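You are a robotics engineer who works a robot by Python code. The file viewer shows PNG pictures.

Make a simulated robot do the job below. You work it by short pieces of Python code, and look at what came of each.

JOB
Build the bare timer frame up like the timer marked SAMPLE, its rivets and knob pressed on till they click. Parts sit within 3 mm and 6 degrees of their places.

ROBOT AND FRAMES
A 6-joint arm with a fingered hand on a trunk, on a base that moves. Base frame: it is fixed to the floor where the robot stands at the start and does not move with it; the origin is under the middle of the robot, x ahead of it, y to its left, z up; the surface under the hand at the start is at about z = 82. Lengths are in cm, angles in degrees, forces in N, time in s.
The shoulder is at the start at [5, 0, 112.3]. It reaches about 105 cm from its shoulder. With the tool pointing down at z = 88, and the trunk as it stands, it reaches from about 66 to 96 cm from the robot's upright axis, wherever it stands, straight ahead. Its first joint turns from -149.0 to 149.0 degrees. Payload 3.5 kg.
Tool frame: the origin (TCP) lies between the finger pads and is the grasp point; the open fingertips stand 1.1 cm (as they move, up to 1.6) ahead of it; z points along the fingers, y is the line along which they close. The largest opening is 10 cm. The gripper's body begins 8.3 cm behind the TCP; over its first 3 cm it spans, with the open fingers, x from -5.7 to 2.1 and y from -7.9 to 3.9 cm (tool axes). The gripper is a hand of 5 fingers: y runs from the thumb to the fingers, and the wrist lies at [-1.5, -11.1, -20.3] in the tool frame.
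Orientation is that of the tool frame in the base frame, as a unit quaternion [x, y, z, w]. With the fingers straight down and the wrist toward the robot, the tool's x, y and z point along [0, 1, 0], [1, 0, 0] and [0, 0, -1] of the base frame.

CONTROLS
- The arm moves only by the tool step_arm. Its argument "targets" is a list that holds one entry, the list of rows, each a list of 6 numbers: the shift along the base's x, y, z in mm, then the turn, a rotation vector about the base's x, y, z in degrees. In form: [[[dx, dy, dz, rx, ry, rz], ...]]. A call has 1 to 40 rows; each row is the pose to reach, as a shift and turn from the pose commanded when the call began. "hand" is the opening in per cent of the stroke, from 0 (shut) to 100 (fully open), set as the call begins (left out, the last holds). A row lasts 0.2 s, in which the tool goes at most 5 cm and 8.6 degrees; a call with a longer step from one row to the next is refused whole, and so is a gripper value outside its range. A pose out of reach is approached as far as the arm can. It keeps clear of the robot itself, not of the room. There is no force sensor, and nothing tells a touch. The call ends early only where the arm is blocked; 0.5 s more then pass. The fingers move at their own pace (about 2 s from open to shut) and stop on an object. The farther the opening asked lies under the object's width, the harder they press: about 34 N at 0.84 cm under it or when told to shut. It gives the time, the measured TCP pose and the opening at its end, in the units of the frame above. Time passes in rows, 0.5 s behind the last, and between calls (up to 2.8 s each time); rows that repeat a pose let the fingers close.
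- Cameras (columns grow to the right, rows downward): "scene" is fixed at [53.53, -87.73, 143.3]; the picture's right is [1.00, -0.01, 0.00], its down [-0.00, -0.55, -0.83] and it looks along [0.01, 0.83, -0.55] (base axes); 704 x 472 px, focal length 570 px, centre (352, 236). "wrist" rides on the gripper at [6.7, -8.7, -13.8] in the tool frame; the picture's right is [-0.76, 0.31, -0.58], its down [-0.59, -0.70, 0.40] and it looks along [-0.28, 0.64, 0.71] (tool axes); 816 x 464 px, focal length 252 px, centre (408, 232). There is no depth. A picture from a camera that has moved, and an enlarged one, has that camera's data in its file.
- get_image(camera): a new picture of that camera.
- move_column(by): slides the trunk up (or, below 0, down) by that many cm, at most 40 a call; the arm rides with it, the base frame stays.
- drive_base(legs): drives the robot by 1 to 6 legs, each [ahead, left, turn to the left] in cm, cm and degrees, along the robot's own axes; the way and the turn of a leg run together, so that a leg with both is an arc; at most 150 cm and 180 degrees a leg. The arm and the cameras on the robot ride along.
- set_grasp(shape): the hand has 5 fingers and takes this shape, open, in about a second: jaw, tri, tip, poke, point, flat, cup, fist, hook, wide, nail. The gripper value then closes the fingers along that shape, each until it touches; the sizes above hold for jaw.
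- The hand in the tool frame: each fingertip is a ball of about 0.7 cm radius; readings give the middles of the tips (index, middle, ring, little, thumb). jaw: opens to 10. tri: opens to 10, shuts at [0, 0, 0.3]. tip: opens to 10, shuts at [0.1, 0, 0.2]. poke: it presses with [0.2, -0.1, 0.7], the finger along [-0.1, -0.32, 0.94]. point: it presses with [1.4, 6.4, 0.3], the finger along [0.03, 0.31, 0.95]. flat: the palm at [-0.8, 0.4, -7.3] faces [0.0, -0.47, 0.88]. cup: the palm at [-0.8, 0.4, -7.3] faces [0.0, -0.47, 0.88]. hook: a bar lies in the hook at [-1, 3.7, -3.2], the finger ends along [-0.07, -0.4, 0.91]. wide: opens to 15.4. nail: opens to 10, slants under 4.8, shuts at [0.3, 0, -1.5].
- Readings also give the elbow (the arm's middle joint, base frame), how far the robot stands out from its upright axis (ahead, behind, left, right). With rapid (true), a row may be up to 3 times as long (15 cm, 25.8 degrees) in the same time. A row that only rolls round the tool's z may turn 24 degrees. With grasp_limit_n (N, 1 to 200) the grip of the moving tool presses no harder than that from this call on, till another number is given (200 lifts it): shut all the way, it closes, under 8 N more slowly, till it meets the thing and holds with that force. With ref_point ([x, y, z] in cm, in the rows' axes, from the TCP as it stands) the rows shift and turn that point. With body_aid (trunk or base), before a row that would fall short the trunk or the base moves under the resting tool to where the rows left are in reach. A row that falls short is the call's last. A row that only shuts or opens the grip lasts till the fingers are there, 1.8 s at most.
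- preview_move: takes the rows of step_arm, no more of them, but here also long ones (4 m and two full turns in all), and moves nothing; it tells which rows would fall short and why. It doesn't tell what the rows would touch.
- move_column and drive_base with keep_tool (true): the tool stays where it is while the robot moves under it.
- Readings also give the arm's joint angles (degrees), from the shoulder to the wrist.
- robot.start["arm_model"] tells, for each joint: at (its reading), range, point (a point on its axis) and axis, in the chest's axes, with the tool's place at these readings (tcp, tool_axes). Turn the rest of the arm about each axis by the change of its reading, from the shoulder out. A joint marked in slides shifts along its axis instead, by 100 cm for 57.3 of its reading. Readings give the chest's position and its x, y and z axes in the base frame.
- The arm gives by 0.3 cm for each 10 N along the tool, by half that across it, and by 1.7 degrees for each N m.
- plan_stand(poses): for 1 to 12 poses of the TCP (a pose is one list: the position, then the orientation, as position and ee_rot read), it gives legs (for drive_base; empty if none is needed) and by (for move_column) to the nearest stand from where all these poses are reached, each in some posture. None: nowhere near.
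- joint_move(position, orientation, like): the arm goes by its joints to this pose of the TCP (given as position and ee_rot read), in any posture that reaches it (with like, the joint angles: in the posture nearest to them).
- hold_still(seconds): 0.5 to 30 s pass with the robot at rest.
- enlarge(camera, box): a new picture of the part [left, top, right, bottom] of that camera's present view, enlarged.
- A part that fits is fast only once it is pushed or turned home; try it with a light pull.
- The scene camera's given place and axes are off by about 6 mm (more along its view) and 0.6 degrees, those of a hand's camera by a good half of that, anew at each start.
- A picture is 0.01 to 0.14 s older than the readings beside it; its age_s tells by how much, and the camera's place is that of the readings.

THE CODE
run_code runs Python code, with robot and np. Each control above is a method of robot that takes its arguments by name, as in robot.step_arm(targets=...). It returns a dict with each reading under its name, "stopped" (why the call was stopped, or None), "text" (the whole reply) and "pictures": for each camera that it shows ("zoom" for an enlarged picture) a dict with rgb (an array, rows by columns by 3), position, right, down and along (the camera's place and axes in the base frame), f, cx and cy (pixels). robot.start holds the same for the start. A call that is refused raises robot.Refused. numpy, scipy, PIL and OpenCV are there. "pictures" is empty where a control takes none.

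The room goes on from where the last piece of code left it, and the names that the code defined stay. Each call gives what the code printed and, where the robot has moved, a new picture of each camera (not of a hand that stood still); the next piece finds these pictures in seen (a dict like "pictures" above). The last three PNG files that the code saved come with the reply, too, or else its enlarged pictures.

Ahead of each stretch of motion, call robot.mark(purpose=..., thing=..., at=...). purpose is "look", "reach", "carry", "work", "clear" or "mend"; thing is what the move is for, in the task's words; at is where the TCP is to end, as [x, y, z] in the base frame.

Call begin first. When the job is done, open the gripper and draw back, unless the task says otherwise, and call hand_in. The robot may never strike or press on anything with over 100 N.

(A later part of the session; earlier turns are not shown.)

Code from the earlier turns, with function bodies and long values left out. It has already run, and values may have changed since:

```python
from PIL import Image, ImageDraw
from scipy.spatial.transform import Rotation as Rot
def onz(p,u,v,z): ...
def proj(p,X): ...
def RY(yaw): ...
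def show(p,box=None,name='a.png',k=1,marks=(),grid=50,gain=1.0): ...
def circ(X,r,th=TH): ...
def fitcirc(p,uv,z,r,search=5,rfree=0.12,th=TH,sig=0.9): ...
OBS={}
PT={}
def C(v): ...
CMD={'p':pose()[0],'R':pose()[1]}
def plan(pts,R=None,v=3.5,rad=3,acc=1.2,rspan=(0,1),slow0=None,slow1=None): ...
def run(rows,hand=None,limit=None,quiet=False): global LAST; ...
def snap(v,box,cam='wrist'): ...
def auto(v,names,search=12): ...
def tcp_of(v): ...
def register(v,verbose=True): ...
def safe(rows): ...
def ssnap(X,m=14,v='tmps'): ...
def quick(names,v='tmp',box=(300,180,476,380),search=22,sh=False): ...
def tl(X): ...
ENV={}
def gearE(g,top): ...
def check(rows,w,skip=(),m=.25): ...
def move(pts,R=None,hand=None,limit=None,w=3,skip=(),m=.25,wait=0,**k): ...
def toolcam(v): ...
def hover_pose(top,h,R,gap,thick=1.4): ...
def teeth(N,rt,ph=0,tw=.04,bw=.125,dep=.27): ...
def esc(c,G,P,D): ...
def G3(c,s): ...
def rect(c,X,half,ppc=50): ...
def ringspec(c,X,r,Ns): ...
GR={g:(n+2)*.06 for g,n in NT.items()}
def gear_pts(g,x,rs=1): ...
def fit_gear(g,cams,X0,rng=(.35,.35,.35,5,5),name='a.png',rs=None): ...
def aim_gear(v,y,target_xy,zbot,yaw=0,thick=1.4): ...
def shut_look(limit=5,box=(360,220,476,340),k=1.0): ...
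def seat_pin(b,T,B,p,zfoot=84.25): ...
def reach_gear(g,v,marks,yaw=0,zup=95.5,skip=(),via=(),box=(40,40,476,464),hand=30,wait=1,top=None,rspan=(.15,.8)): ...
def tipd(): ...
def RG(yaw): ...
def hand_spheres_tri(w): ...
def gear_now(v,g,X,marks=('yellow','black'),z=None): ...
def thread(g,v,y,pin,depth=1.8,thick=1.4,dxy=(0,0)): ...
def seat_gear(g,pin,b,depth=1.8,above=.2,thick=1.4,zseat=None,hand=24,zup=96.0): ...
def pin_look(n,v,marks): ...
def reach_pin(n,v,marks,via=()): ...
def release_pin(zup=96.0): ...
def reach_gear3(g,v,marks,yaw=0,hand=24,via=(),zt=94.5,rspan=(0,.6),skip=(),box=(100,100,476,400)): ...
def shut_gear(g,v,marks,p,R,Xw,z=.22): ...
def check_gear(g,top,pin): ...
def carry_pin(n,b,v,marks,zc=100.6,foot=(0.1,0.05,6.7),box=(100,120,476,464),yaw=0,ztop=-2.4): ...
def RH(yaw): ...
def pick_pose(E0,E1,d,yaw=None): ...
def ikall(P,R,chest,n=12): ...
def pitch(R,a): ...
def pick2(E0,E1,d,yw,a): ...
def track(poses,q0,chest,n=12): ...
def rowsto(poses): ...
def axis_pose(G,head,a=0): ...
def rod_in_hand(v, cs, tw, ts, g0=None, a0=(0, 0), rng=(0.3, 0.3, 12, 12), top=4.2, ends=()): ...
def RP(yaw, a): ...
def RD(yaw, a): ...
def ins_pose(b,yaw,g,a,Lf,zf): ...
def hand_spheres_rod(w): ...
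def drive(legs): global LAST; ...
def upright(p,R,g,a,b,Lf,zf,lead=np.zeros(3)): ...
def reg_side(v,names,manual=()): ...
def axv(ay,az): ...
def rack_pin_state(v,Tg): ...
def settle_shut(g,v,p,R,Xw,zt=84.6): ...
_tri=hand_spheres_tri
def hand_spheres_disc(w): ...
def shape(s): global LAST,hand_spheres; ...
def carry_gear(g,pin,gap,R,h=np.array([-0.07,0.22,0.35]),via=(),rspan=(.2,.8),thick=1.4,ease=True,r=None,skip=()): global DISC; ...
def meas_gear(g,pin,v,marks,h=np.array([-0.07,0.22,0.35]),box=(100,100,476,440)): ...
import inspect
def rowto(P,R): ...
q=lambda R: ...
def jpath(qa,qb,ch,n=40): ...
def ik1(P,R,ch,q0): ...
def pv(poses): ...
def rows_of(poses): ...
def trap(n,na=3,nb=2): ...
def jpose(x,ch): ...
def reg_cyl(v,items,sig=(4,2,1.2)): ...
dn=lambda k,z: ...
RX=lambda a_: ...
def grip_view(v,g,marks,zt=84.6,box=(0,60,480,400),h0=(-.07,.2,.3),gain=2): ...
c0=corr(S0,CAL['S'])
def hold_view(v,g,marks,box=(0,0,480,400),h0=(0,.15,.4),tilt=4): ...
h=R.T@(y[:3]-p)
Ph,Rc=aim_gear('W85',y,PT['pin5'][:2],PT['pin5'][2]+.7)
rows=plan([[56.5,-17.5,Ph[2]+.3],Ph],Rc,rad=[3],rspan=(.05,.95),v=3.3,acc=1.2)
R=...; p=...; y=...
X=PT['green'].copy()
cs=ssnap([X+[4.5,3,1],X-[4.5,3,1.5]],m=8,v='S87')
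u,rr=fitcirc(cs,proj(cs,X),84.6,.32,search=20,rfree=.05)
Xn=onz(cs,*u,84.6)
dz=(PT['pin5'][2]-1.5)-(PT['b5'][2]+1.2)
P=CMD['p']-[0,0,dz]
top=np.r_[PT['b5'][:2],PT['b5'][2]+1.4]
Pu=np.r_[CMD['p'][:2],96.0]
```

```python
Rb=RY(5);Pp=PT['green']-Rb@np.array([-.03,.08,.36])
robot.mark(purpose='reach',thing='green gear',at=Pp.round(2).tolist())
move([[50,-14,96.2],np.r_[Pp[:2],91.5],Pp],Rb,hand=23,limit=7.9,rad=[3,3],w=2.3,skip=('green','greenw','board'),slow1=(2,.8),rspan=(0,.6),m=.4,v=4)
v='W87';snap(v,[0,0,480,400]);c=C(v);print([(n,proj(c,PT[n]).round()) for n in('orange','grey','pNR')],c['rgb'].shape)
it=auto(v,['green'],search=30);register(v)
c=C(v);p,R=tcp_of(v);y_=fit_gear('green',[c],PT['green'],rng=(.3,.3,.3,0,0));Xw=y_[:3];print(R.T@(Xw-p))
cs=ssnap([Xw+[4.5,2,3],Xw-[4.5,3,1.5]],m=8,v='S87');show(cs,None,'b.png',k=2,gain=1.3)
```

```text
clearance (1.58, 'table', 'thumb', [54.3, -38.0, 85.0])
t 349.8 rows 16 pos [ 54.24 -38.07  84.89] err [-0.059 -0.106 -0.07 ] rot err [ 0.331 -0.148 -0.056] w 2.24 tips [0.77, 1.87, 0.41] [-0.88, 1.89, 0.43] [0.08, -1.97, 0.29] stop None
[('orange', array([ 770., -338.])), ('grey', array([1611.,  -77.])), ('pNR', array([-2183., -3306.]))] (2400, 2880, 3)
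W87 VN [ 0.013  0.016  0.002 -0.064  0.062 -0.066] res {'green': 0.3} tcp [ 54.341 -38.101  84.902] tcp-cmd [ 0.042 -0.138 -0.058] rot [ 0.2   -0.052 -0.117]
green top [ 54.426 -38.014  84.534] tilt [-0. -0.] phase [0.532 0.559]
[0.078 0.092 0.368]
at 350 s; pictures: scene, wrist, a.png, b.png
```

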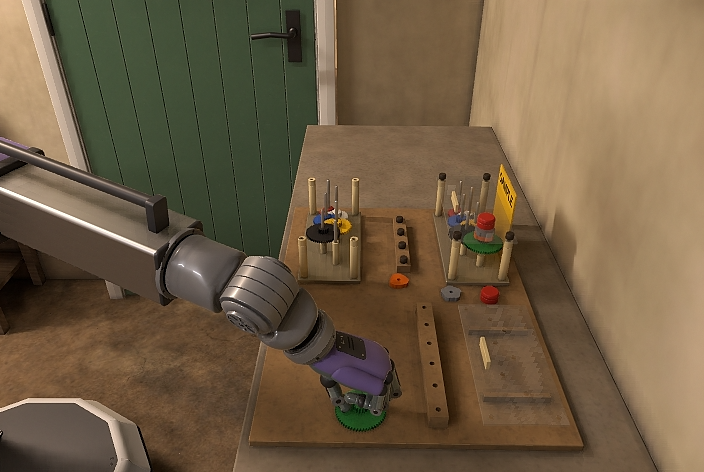

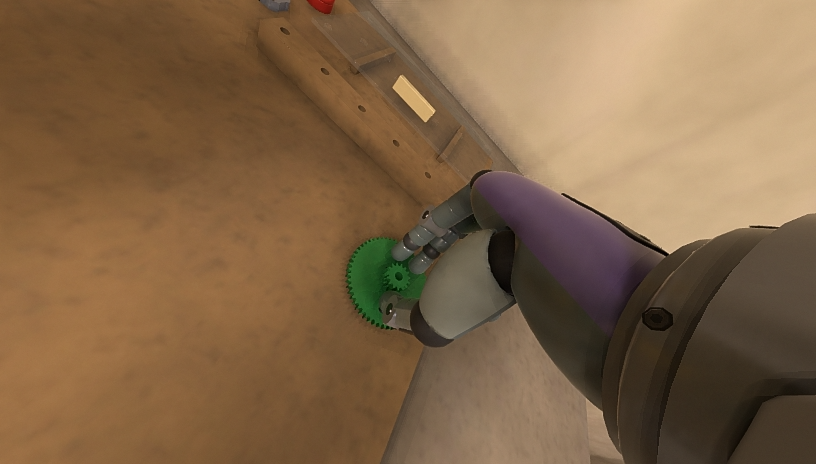

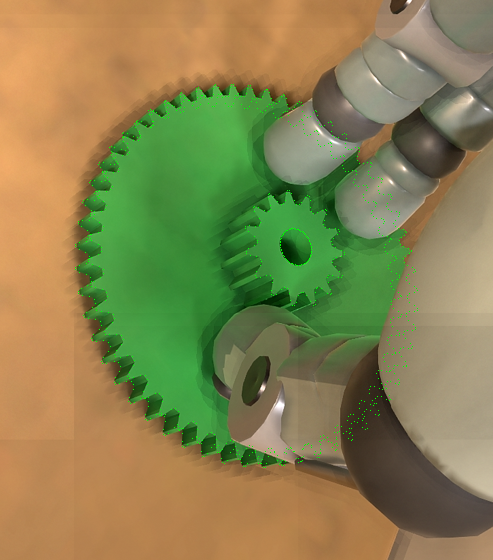

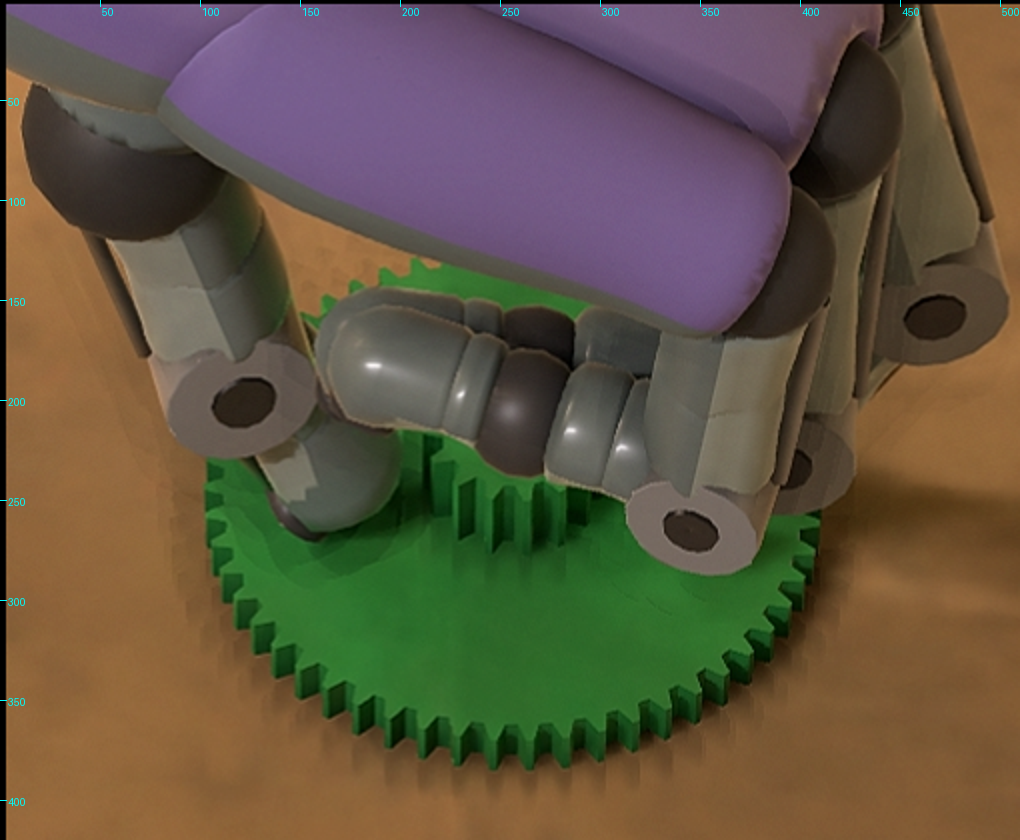

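```python
CMD['p'],CMD['R']=p.copy(),R.copy()
Pn=Xw-Rb@np.array([-.02,.1,.3]);r1=rowto(Pn,Rb);print(r1)
robot.mark(purpose='reach',thing='green gear',at=Pn.round(2).tolist())
run([r1]*5,hand=0,limit=7.9)
robot.mark(purpose='carry',thing='green gear onto its pin',at=(CMD['p']+[0,0,.8]).round(2).tolist())
run([[0,0,0,0,0,0],[0,0,1,0,0,0],[0,0,3.5,0,0,0],[0,0,8,0,0,0]],limit=10)
v='W88';snap(v,[300,180,476,380]);c=C(v);p,R=tcp_of(v);y=fit_gear('green',[c],p+R@[0,.15,.4],rng=(.35,.35,.35,8,8));print(R.T@(y[:3]-p))
cs=ssnap([Xw+[4.5,2,3],Xw-[4.5,3,1.5]],m=8,v='S88');show(cs,None,'b.png',k=2,gain=1.3)
```

```text
[-0.162  0.985 -0.677 -0.2    0.052  0.117]
t 351.3 rows 5 pos [ 54.32 -38.09  84.88] err [-0.005 -0.087  0.046] rot err [ 0.176 -0.317 -0.056] w 1.16 tips [0.8, 1.34, 0.26] [-0.94, 0.87, 0.43] [0.04, -1.2, 0.24] stop None
t 352.8 rows 4 pos [ 54.15 -37.86  85.61] err [-0.175  0.143 -0.024] rot err [ 0.331 -0.148 -0.056] w 1.07 tips [0.88, 1.23, 0.34] [-0.94, 0.87, 0.43] [0.04, -1.2, 0.24] stop None
green top [ 54.387 -37.884  85.35 ] tilt [ 2.092 -0.391] phase [0.16  0.465]
[0.021 0.175 0.299]
at 353 s; pictures: scene, wrist, a.png, b.png
```

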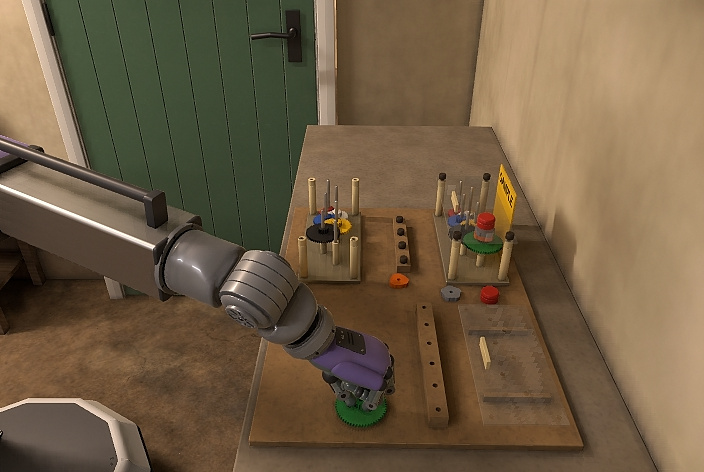

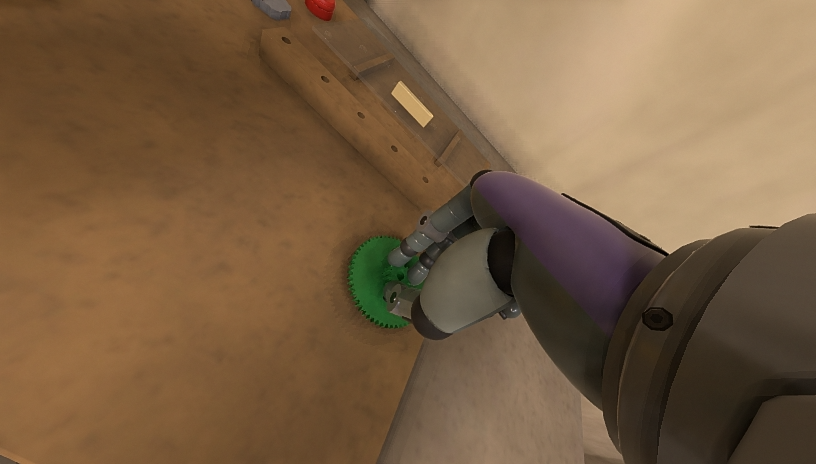

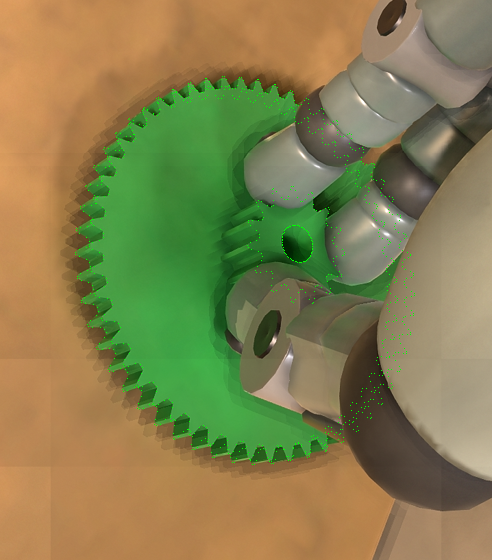

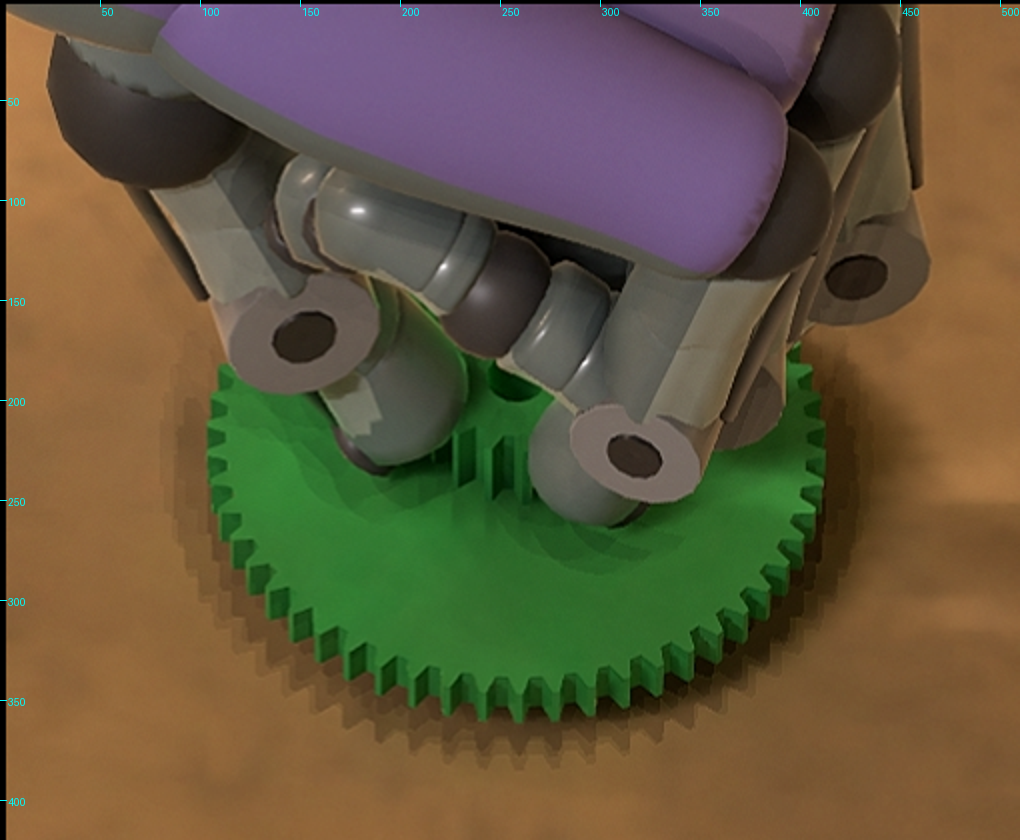

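```python
h=R.T@(y[:3]-p);Rc=RY(7);Ph=hover_pose(PT['pin6'],h,Rc,.8)
ENV.pop('green',None);ENV.pop('greenw',None);DISC=(h,GR['green'],1.4)
rows=plan([[53.5,-29,92],[51.8,-17,Ph[2]+.2],Ph],Rc,rad=[4,4],rspan=(.05,.95),v=3.2,acc=.9);print(len(rows))
check(rows,1.4,('board','table'),.4);safe(rows)
robot.mark(purpose='carry',thing='green gear onto its pin',at=Ph.round(2).tolist())
run(rows);DISC=None;print(tipd())
if tipd()>2: p,R,y=meas_gear('green','pin6','W89',['pFL','pFR'],h=h,box=(100,60,476,440))
```

```text
14
clearance (0.83, 'pin6', 'part', [50.7, -7.5, 95.6])
t 356.1 rows 14 pos [50.31 -5.85 95.48] err [-0.201  0.136 -0.089] rot err [-0.248  0.066  0.218] w 0.02 tips [0.87, 0.45, 0.19] [-0.79, 0.31, 0.37] [0.11, -0.23, 0.21] stop None
1.02
at 356 s; pictures: scene, wrist
```

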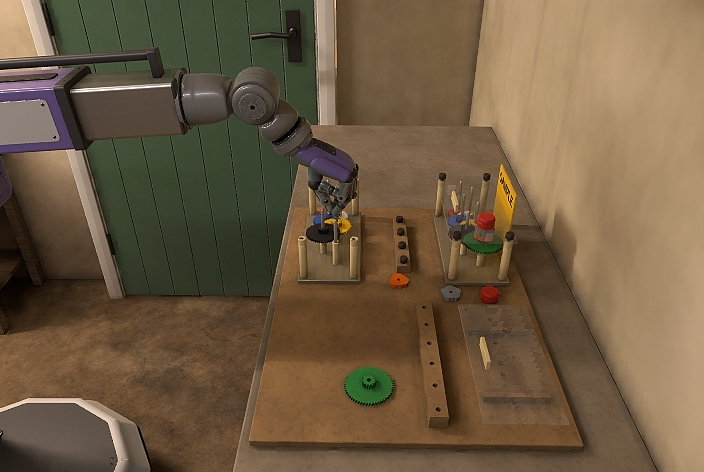

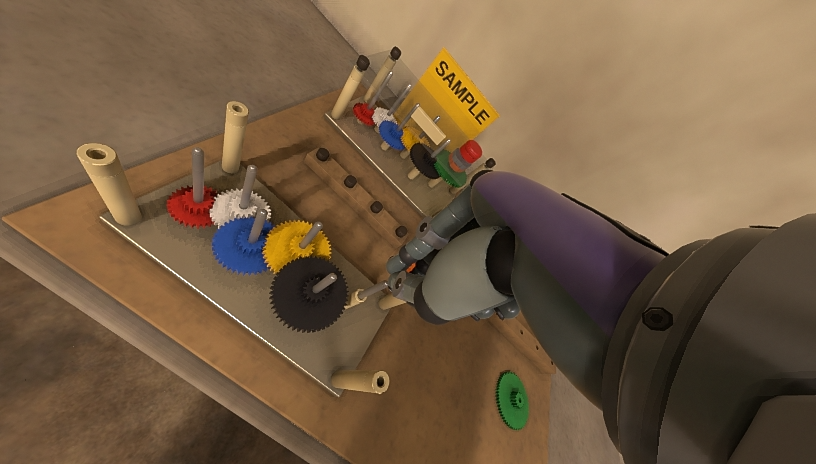

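```python
X=onz(c0,370,380,84.6);cs=ssnap([X+[4.5,3,1],X-[4.5,3,1.5]],m=8,v='S89')
u,rr=fitcirc(cs,proj(cs,X),84.6,.32,search=30,rfree=.05);Xn=onz(cs,*u,84.6);print(Xn,rr)
show(cs,None,'c.png',k=1.2,gain=1.2,marks=[u,proj(cs,circ(Xn-[0,0,.9],3.42))])
PT['green']=Xn.copy();gearE('green',Xn)
for k in [k for k in OBS if k[1]=='green']: del OBS[k]
p,R=quick(['pFL','pFR'],'W89',box=(60,60,476,440));CMD['p'],CMD['R']=p.copy(),R.copy()
assert abs(rr-.32)<.02
Rb=RY(5);Pp=PT['green']-Rb@np.array([-.03,.08,.33])
robot.mark(purpose='mend',thing='green gear',at=Pp.round(2).tolist())
move([[51.5,-15,95.8],np.r_[Pp[:2],91.5],Pp],Rb,hand=23,limit=6.5,rad=[3,3],w=2.3,skip=('green','greenw','board'),slow1=(2,.8),rspan=(0,.6),m=.4,v=4)
v='W90';snap(v,[100,0,480,400]);it=auto(v,['green'],search=30);register(v)
c=C(v);p,R=tcp_of(v);y_=fit_gear('green',[c],PT['green'],rng=(.3,.3,.3,0,0));Xw=y_[:3];print(R.T@(Xw-p))
```

```text
[ 55.597 -33.884  84.6  ] 0.3198852286133487
W89 VN [-0.021 -0.046  0.06  -0.111 -0.183  0.057] res {'pFL': 2.5, 'pFR': 3.9} tcp [50.335 -5.858 95.539] tcp-cmd [-0.176  0.128 -0.03 ] rot [-0.18  -0.03   0.108]
clearance (1.55, 'table', 'thumb', [55.5, -33.9, 84.9])
t 359.5 rows 14 pos [ 55.52 -33.94  85.  ] err [ 0.006 -0.079  0.07 ] rot err [0.239 0.092 0.268] w 2.35 tips [0.85, 1.72, 0.41] [-0.95, 1.88, 0.42] [-0.07, -1.87, 0.35] stop None
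W90 VN [ 0.001  0.002  0.    -0.008  0.006 -0.008] res {'green': 0.0} tcp [ 55.516 -33.969  84.932] tcp-cmd [ 0.002 -0.108  0.002] rot [0.286 0.073 0.18 ]
green top [ 55.624 -33.901  84.555] tilt [ 0. -0.] phase [0.922 0.389]
[0.056 0.115 0.377]
at 359 s; pictures: scene, wrist, c.png, a.png
```

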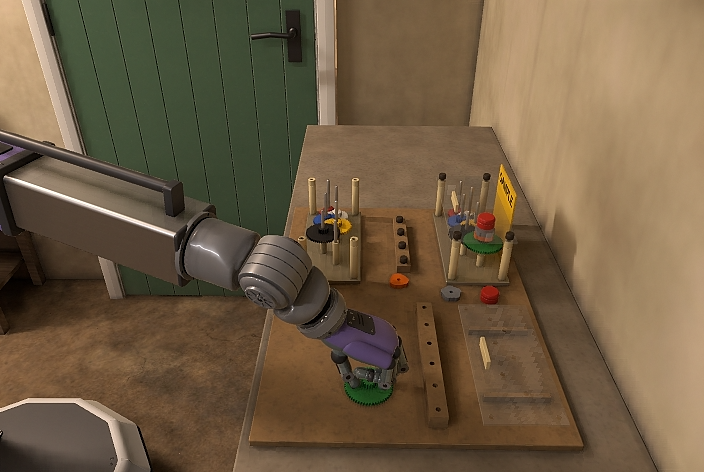

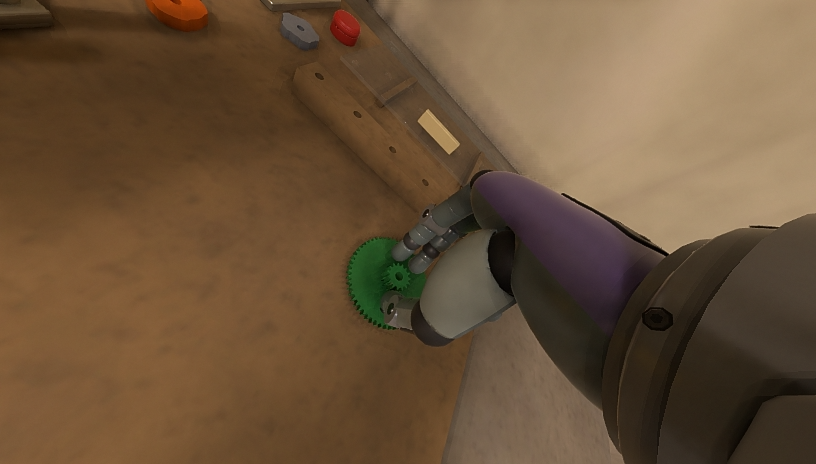

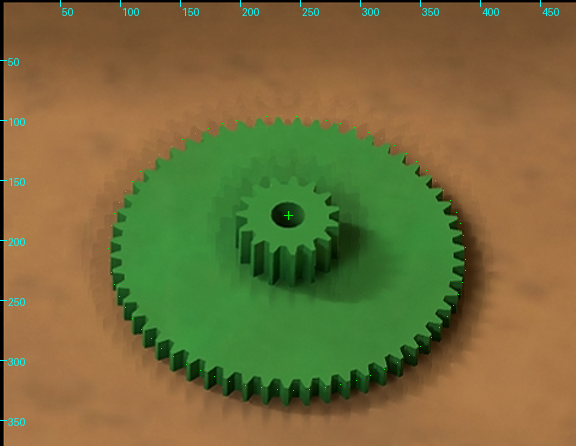

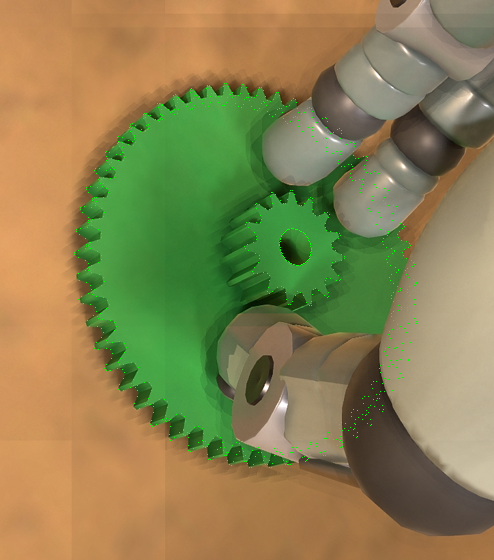

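```python
CMD['p'],CMD['R']=p.copy(),R.copy()
Pn=Xw-Rb@np.array([-.02,.1,.3]);r1=rowto(Pn,Rb);print(r1)
robot.mark(purpose='reach',thing='green gear',at=Pn.round(2).tolist())
run([r1]*6,hand=0,limit=7)
robot.mark(purpose='carry',thing='green gear onto its pin',at=(CMD['p']+[0,0,.7]).round(2).tolist())
run([[0,0,1,0,0,0],[0,0,3.5,0,0,0],[0,0,7,0,0,0]])
def in_hand(v,g,h0=(0,.15,.38),name='a.png'):
    snap(v,[300,180,476,380]);c=C(v);p,R=tcp_of(v);y=fit_gear(g,[c],p+R@np.array(h0),rng=(.35,.35,.35,9,9),name=name)
    n=R.T@Rot.from_rotvec(np.radians([y[3],y[4],0])).apply([0,0,-1.])
    print('in tool',R.T@(y[:3]-p),'normal in tool (deg)',np.degrees(np.arcsin(n[:2])).round(2));return p,R,y
p,R,y=in_hand('W91','green')
```

```text
[ 0.072  0.792 -0.768 -0.286 -0.073 -0.18 ]
t 361.9 rows 6 pos [ 55.46 -33.75  84.9 ] err [-0.063  0.14   0.045] rot err [-0.225 -0.415 -0.056] w 1.2 tips [0.8, 1.38, 0.4] [-0.92, 0.96, 0.36] [0.0, -1.1, 0.17] stop None
t 363.0 rows 3 pos [ 55.61 -33.87  85.34] err [ 0.087  0.02  -0.215] rot err [-0.225 -0.415 -0.056] w 1.09 tips [0.8, 1.38, 0.4] [-0.92, 0.96, 0.36] [0.0, -1.1, 0.17] stop None
green top [ 55.819 -33.768  85.253] tilt [-1.391 -2.399] phase [0.986 0.413]
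in tool [0.034 0.277 0.346] normal in tool (deg) [-1.29  1.99]
at 363 s; pictures: scene, wrist, a.png
```

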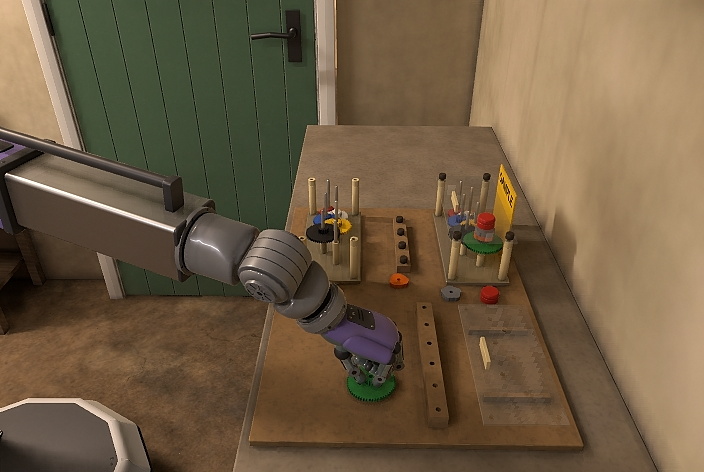

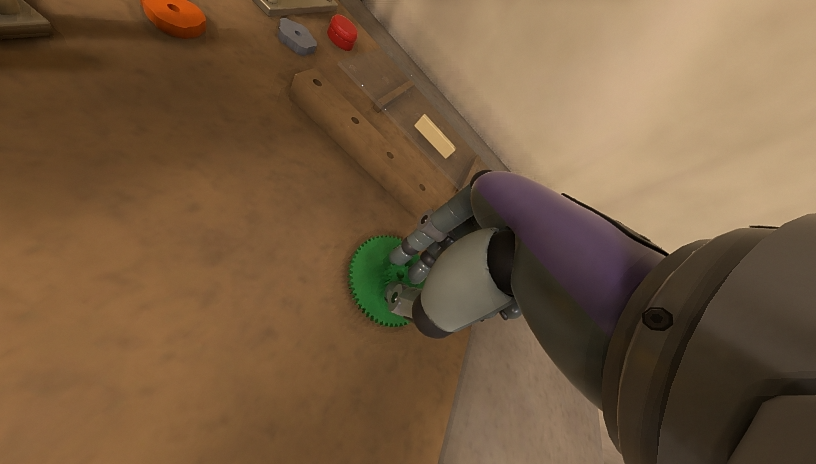

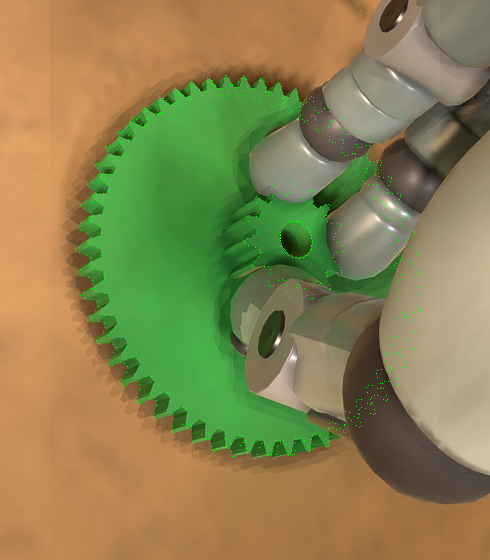

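```python
h=R.T@(y[:3]-p);ENV.pop('green',None);ENV.pop('greenw',None);DISC=(h,GR['green'],1.4)
P=np.array([52.2,-18.0,CMD['p'][2]+.1]);rows=plan([P],v=1.2,acc=.3);print(len(rows));check(rows,1.4,('board','table'),.5);safe(rows)
robot.mark(purpose='carry',thing='green gear onto its pin',at=P.round(2).tolist())
run(rows);DISC=None;print(tipd())
if tipd()>2: p,R,y=in_hand('W92','green',h)
```

```text
16
clearance (3.61, 'rack2', 'middle', [55.5, -33.9, 85.6])
t 366.7 rows 16 pos [ 52.42 -17.77  85.59] err [ 0.22   0.23  -0.065] rot err [-0.225 -0.415 -0.056] w 0.06 tips [0.83, 0.92, 0.23] [-0.88, 0.35, 0.27] [0.09, -0.2, 0.14] stop None
1.345399568901373
at 367 s; pictures: scene, wrist
```

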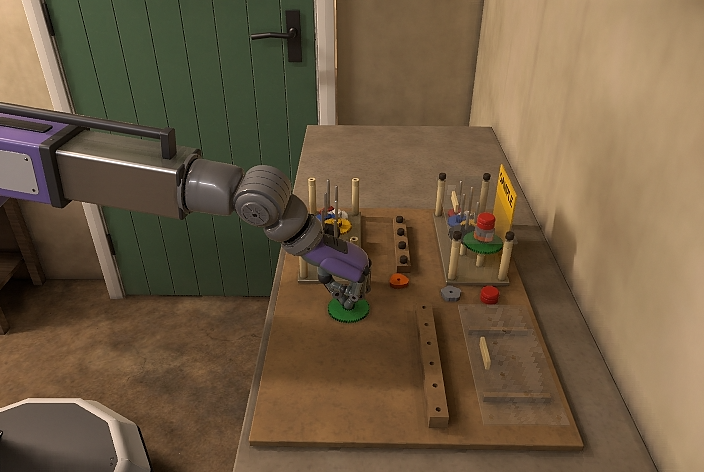

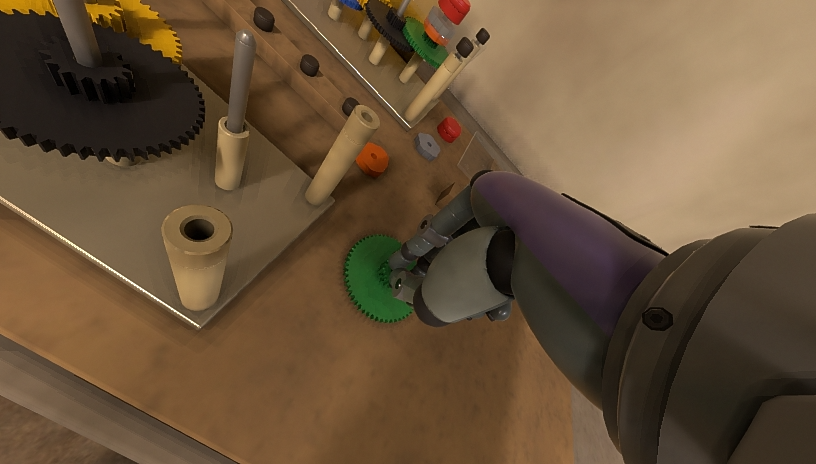

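```python
v='W92';p,R=quick(['pNL','pNR','orange','grey'],v,box=(140,20,480,380),sh=False);c=C(v)
y=fit_gear('green',[c],np.r_[p[:2]+[.3,.2],84.6],rng=(.8,.8,.3,6,6),name='c.png');print(R.T@(y[:3]-p))
u=proj(c,y[:3]);show(c,[u[0]-280,u[1]-260,u[0]+250,u[1]+300],'a.png',k=1.5,gain=1.4,marks=[u],grid=0)
cs=ssnap([y[:3]+[4.5,2,5],y[:3]-[4.5,3,1.5]],m=8,v='S92');show(cs,None,'b.png',k=2.5,gain=1.4)
```

```text
W92 VN [-0.022 -0.063  0.135 -0.018 -0.079  0.022] res {'pNL': 1.5, 'pNR': 3.8, 'orange': 0.6, 'grey': 0.9} tcp [ 52.26  -17.821  85.634] tcp-cmd [ 0.06   0.179 -0.022] rot [-0.308 -0.376 -0.153]
green top [ 52.815 -17.517  84.656] tilt [-0.035 -0.061] phase [0.166 0.73 ]
[0.262 0.572 0.98 ]
at 367 s; pictures: c.png, a.png, b.png
```

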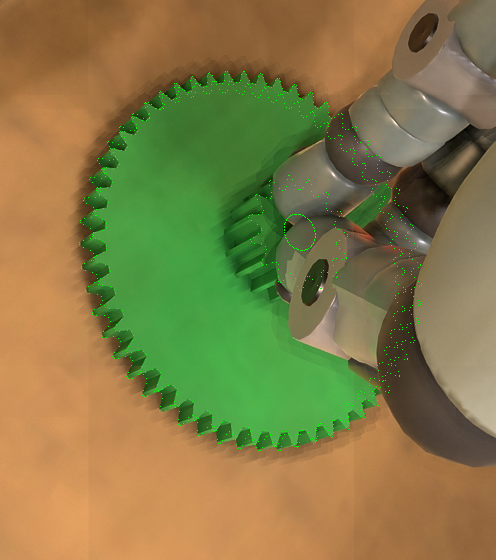

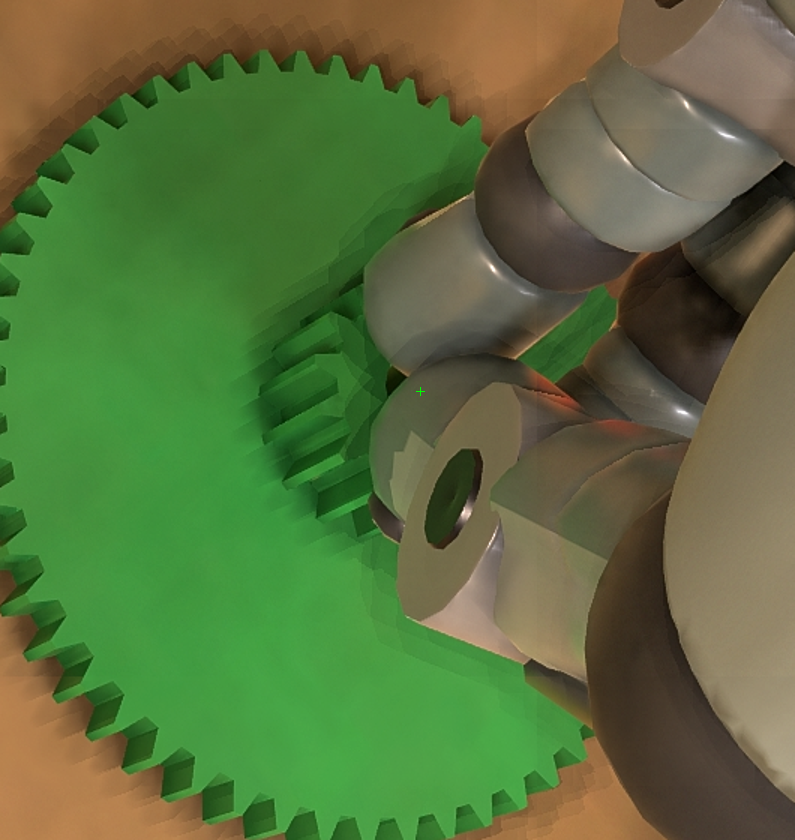

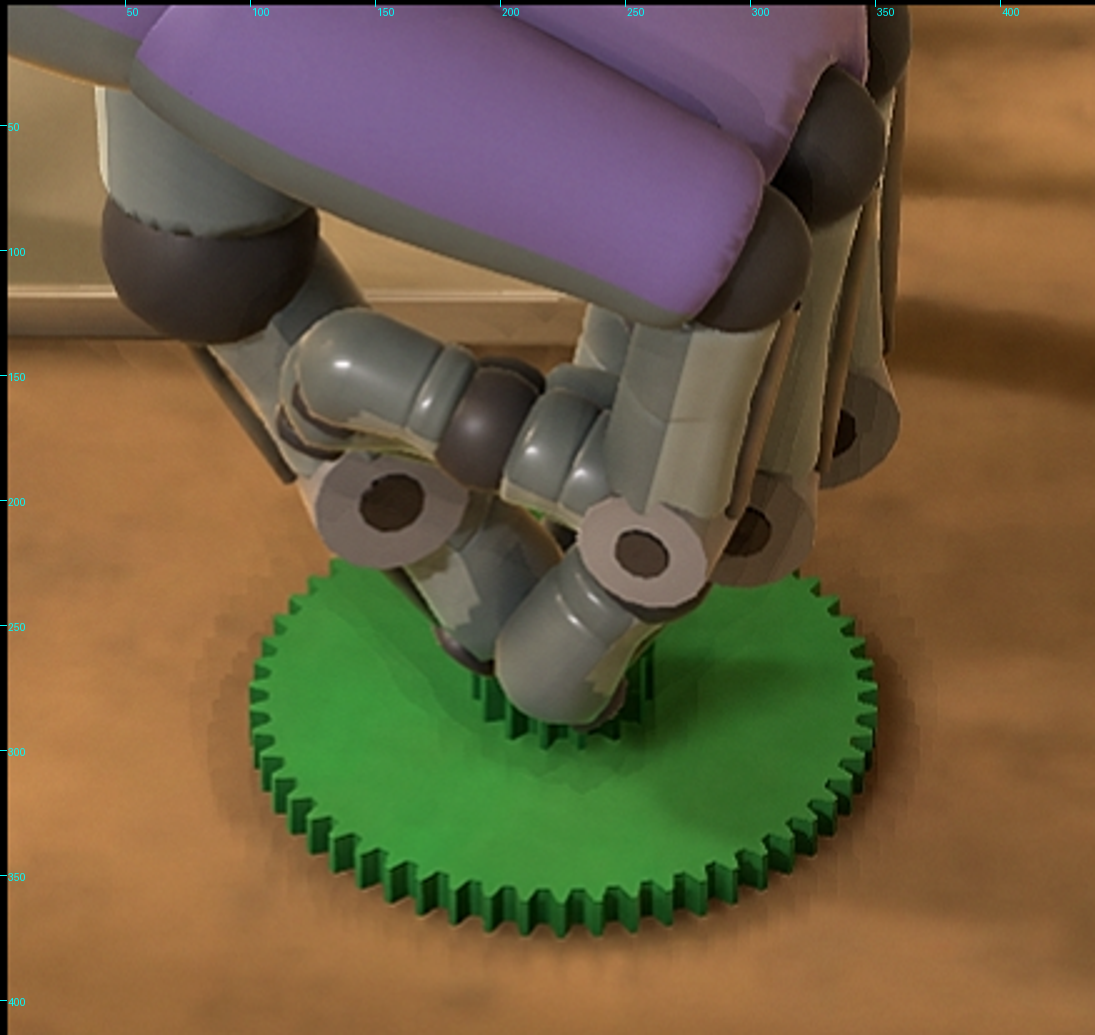

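```python
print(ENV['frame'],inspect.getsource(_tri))
Xg=y[:3].copy();Xg[2]=84.6
c=C('W92');e=ENV['frame']
ln=lambda A,B,n=60:np.array(A)+(np.array(B)-np.array(A))*np.linspace(0,1,n)[:,None]
dirx=(PT['pNR']-PT['pNL']);dirx[2]=0;dirx/=np.linalg.norm(dirx);diry=np.array([-dirx[1],dirx[0],0])
mk=[]
for d in(1.3,1.5,1.7):
    mk.append(proj(c,ln(dn('pNL',84.1)-diry*d-dirx*1.5,dn('pNR',84.1)-diry*d+dirx*1.5,150)))
mk.append(proj(c,ln(dn('pNL',83.2)-diry*1.5-dirx*1.5,dn('pNR',83.2)-diry*1.5+dirx*1.5,150)))
show(c,[200,900,1400,2000],'a.png',k=1.1,gain=1.2,marks=mk)
```

```text
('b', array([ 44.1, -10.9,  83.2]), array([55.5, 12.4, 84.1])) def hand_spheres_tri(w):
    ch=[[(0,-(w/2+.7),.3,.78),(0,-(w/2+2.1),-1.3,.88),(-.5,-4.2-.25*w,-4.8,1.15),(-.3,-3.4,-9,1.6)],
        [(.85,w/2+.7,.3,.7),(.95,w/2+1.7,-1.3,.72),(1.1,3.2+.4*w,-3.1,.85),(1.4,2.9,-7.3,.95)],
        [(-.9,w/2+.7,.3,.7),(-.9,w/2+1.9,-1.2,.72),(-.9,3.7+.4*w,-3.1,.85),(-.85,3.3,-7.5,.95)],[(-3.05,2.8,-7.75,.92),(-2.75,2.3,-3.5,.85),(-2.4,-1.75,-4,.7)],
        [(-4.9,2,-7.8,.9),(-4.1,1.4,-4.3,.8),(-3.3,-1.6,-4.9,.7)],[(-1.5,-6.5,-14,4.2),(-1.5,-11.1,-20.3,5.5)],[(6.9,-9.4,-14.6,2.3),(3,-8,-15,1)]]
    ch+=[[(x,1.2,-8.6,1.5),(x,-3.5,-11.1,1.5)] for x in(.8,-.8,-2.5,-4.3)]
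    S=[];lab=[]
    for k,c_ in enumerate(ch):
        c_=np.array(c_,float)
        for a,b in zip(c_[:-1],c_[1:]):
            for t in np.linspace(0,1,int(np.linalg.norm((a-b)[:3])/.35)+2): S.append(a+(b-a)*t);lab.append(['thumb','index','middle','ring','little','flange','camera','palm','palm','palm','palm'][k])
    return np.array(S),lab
at 367 s; pictures: a.png
```

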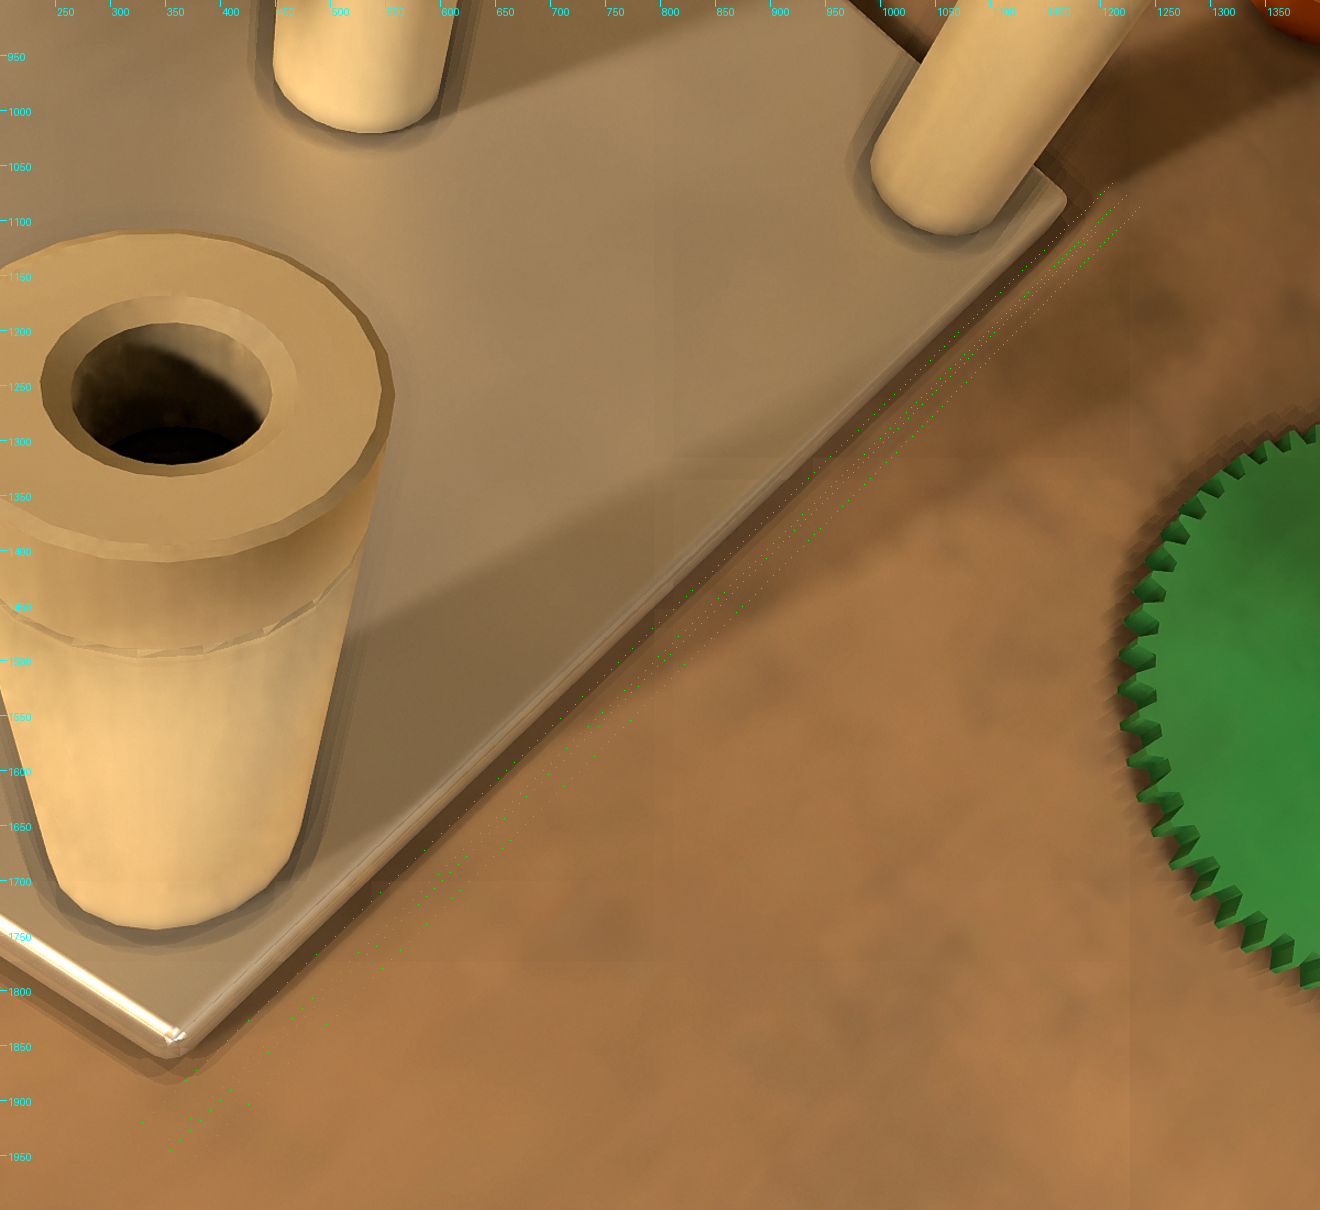

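```python
cs=ssnap([dn('pNL',84)+[-2,-3,-1],dn('pNL',84)+[3,1,2]],m=6,v='tmps')
Cn=dn('pNL',0)-diry*1.1-dirx*1.1
mk=[proj(cs,ln(Cn+[0,0,z],Cn+dirx*4+[0,0,z],25)) for z in(83.2,83.8,84.1)]
show(cs,None,'b.png',k=4,gain=1.4,marks=mk,grid=0)
c=C('W92');u=proj(c,Cn+[0,0,84]);mk=[proj(c,ln(Cn+[0,0,z],Cn+diry*4+[0,0,z],25)) for z in(83.2,83.8,84.1)]+[proj(c,circ(dn('pNL',z),.7)) for z in(83.8,84.1)]
show(c,[u[0]-300,u[1]-350,u[0]+200,u[1]+100],'a.png',k=2,gain=1.2,marks=mk,grid=0)
c=C('W73');mk=[proj(c,circ(dn(k,z),.6)) for z in(83.8,84.1) for k in('b5','b6')]
u=proj(c,dn('b5',84));show(c,[u[0]-300,u[1]-150,u[0]+200,u[1]+450],'c.png',k=1.6,gain=1.0,marks=mk,grid=0)
```

```text
at 367 s; pictures: b.png, a.png, c.png
```

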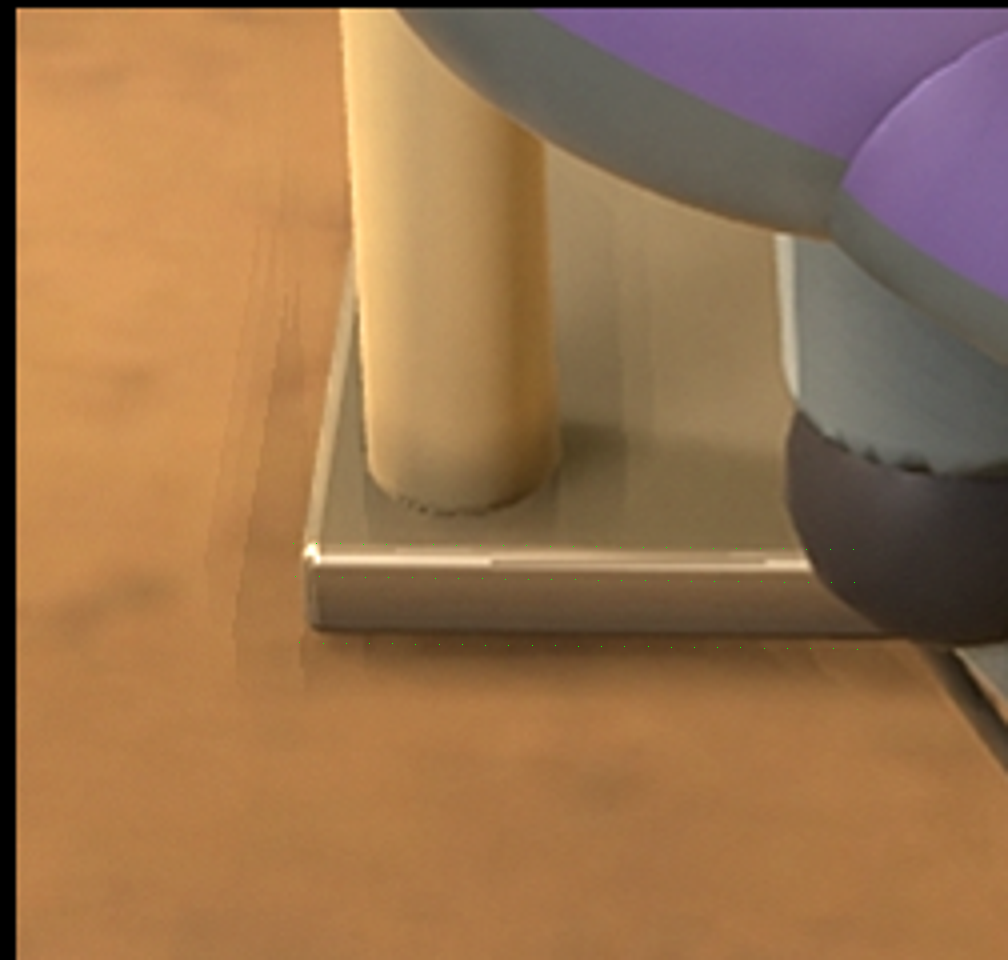

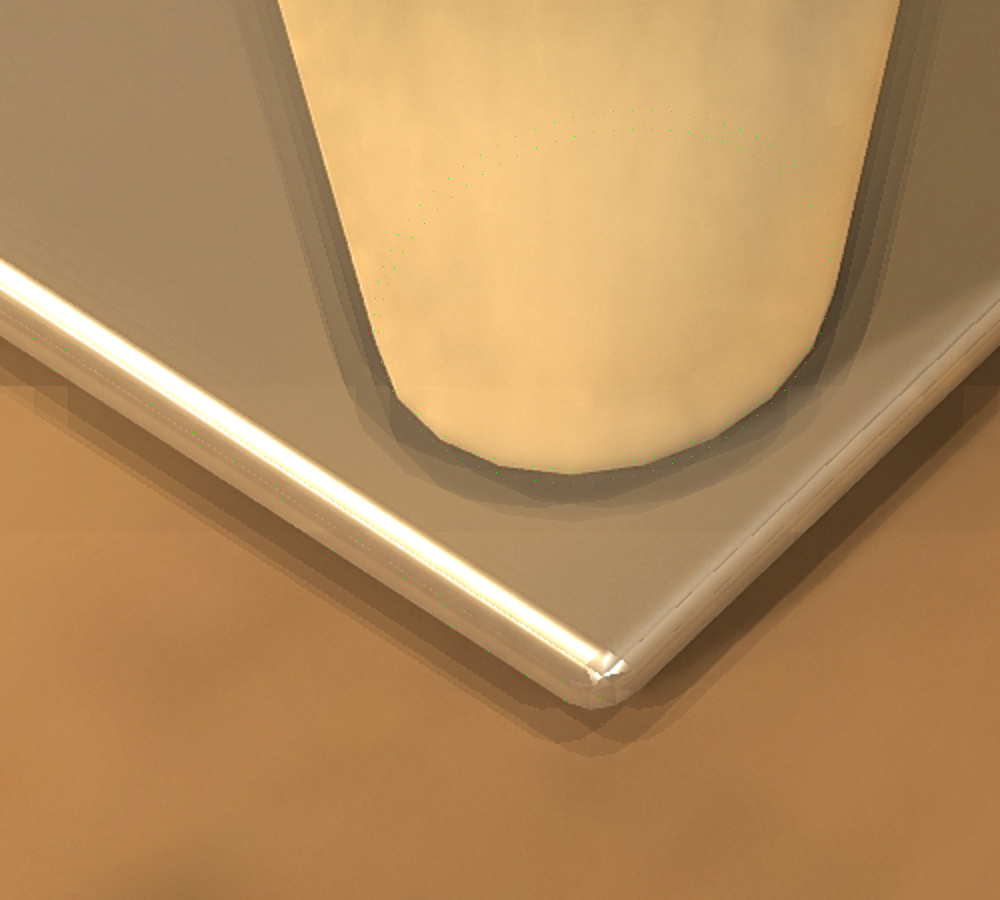

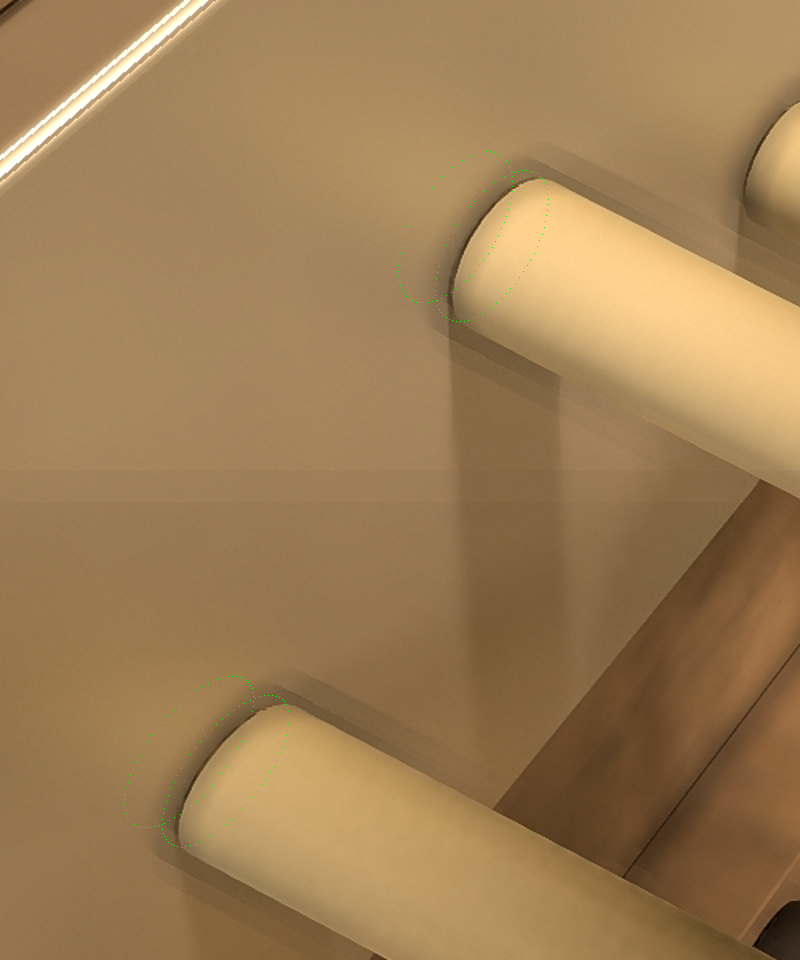

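```python
import cv2
def rectify(c,X,z,half=2.6,res=100):
    t=np.arange(-half,half,1/res);gx,gy=np.meshgrid(X[0]+t,X[1]-t);u=proj(c,np.c_[gx.ravel(),gy.ravel(),np.full(gx.size,z)])
    return cv2.remap(c['rgb'],(u[:,0]-.5).reshape(gx.shape).astype('f4'),(u[:,1]-.5).reshape(gx.shape).astype('f4'),cv2.INTER_LINEAR)
def tile(ims,name,gain=1.3,n=3):
    ims=[np.clip(i*gain,0,255).astype(np.uint8) for i in ims]
    while len(ims)%n: ims.append(np.zeros_like(ims[0]))
    Image.fromarray(np.vstack([np.hstack(ims[i:i+n]) for i in range(0,len(ims),n)])).save(name)
cs=ssnap([PT['orange']+[-4,3,1],PT['grey']+[10,-4,-1]],m=6,v='S92b')
ims=[rectify(C(v),PT[g],84.0,2.4,90) for g in('orange','grey') for v in('W75','W78','W82','S92b')]
tile(ims,'a.png',n=4);print(ENV['rivrack'],ENV['rack'],ENV['rack2'],ENV['sample'])
```

```text
('b', array([61.4, -8.6, 83.2]), array([64. ,  7.3, 85.9])) ('b', array([ 63.45, -26.  ,  83.2 ]), array([ 66. , -18.6,  85.5])) ('b', array([ 63. , -40.8,  83.2]), array([ 65.8, -26. ,  85.5])) ('b', array([ 69.6, -11.2,  83.2]), array([81. , 11.9, 94.8]))
at 367 s; pictures: a.png
```

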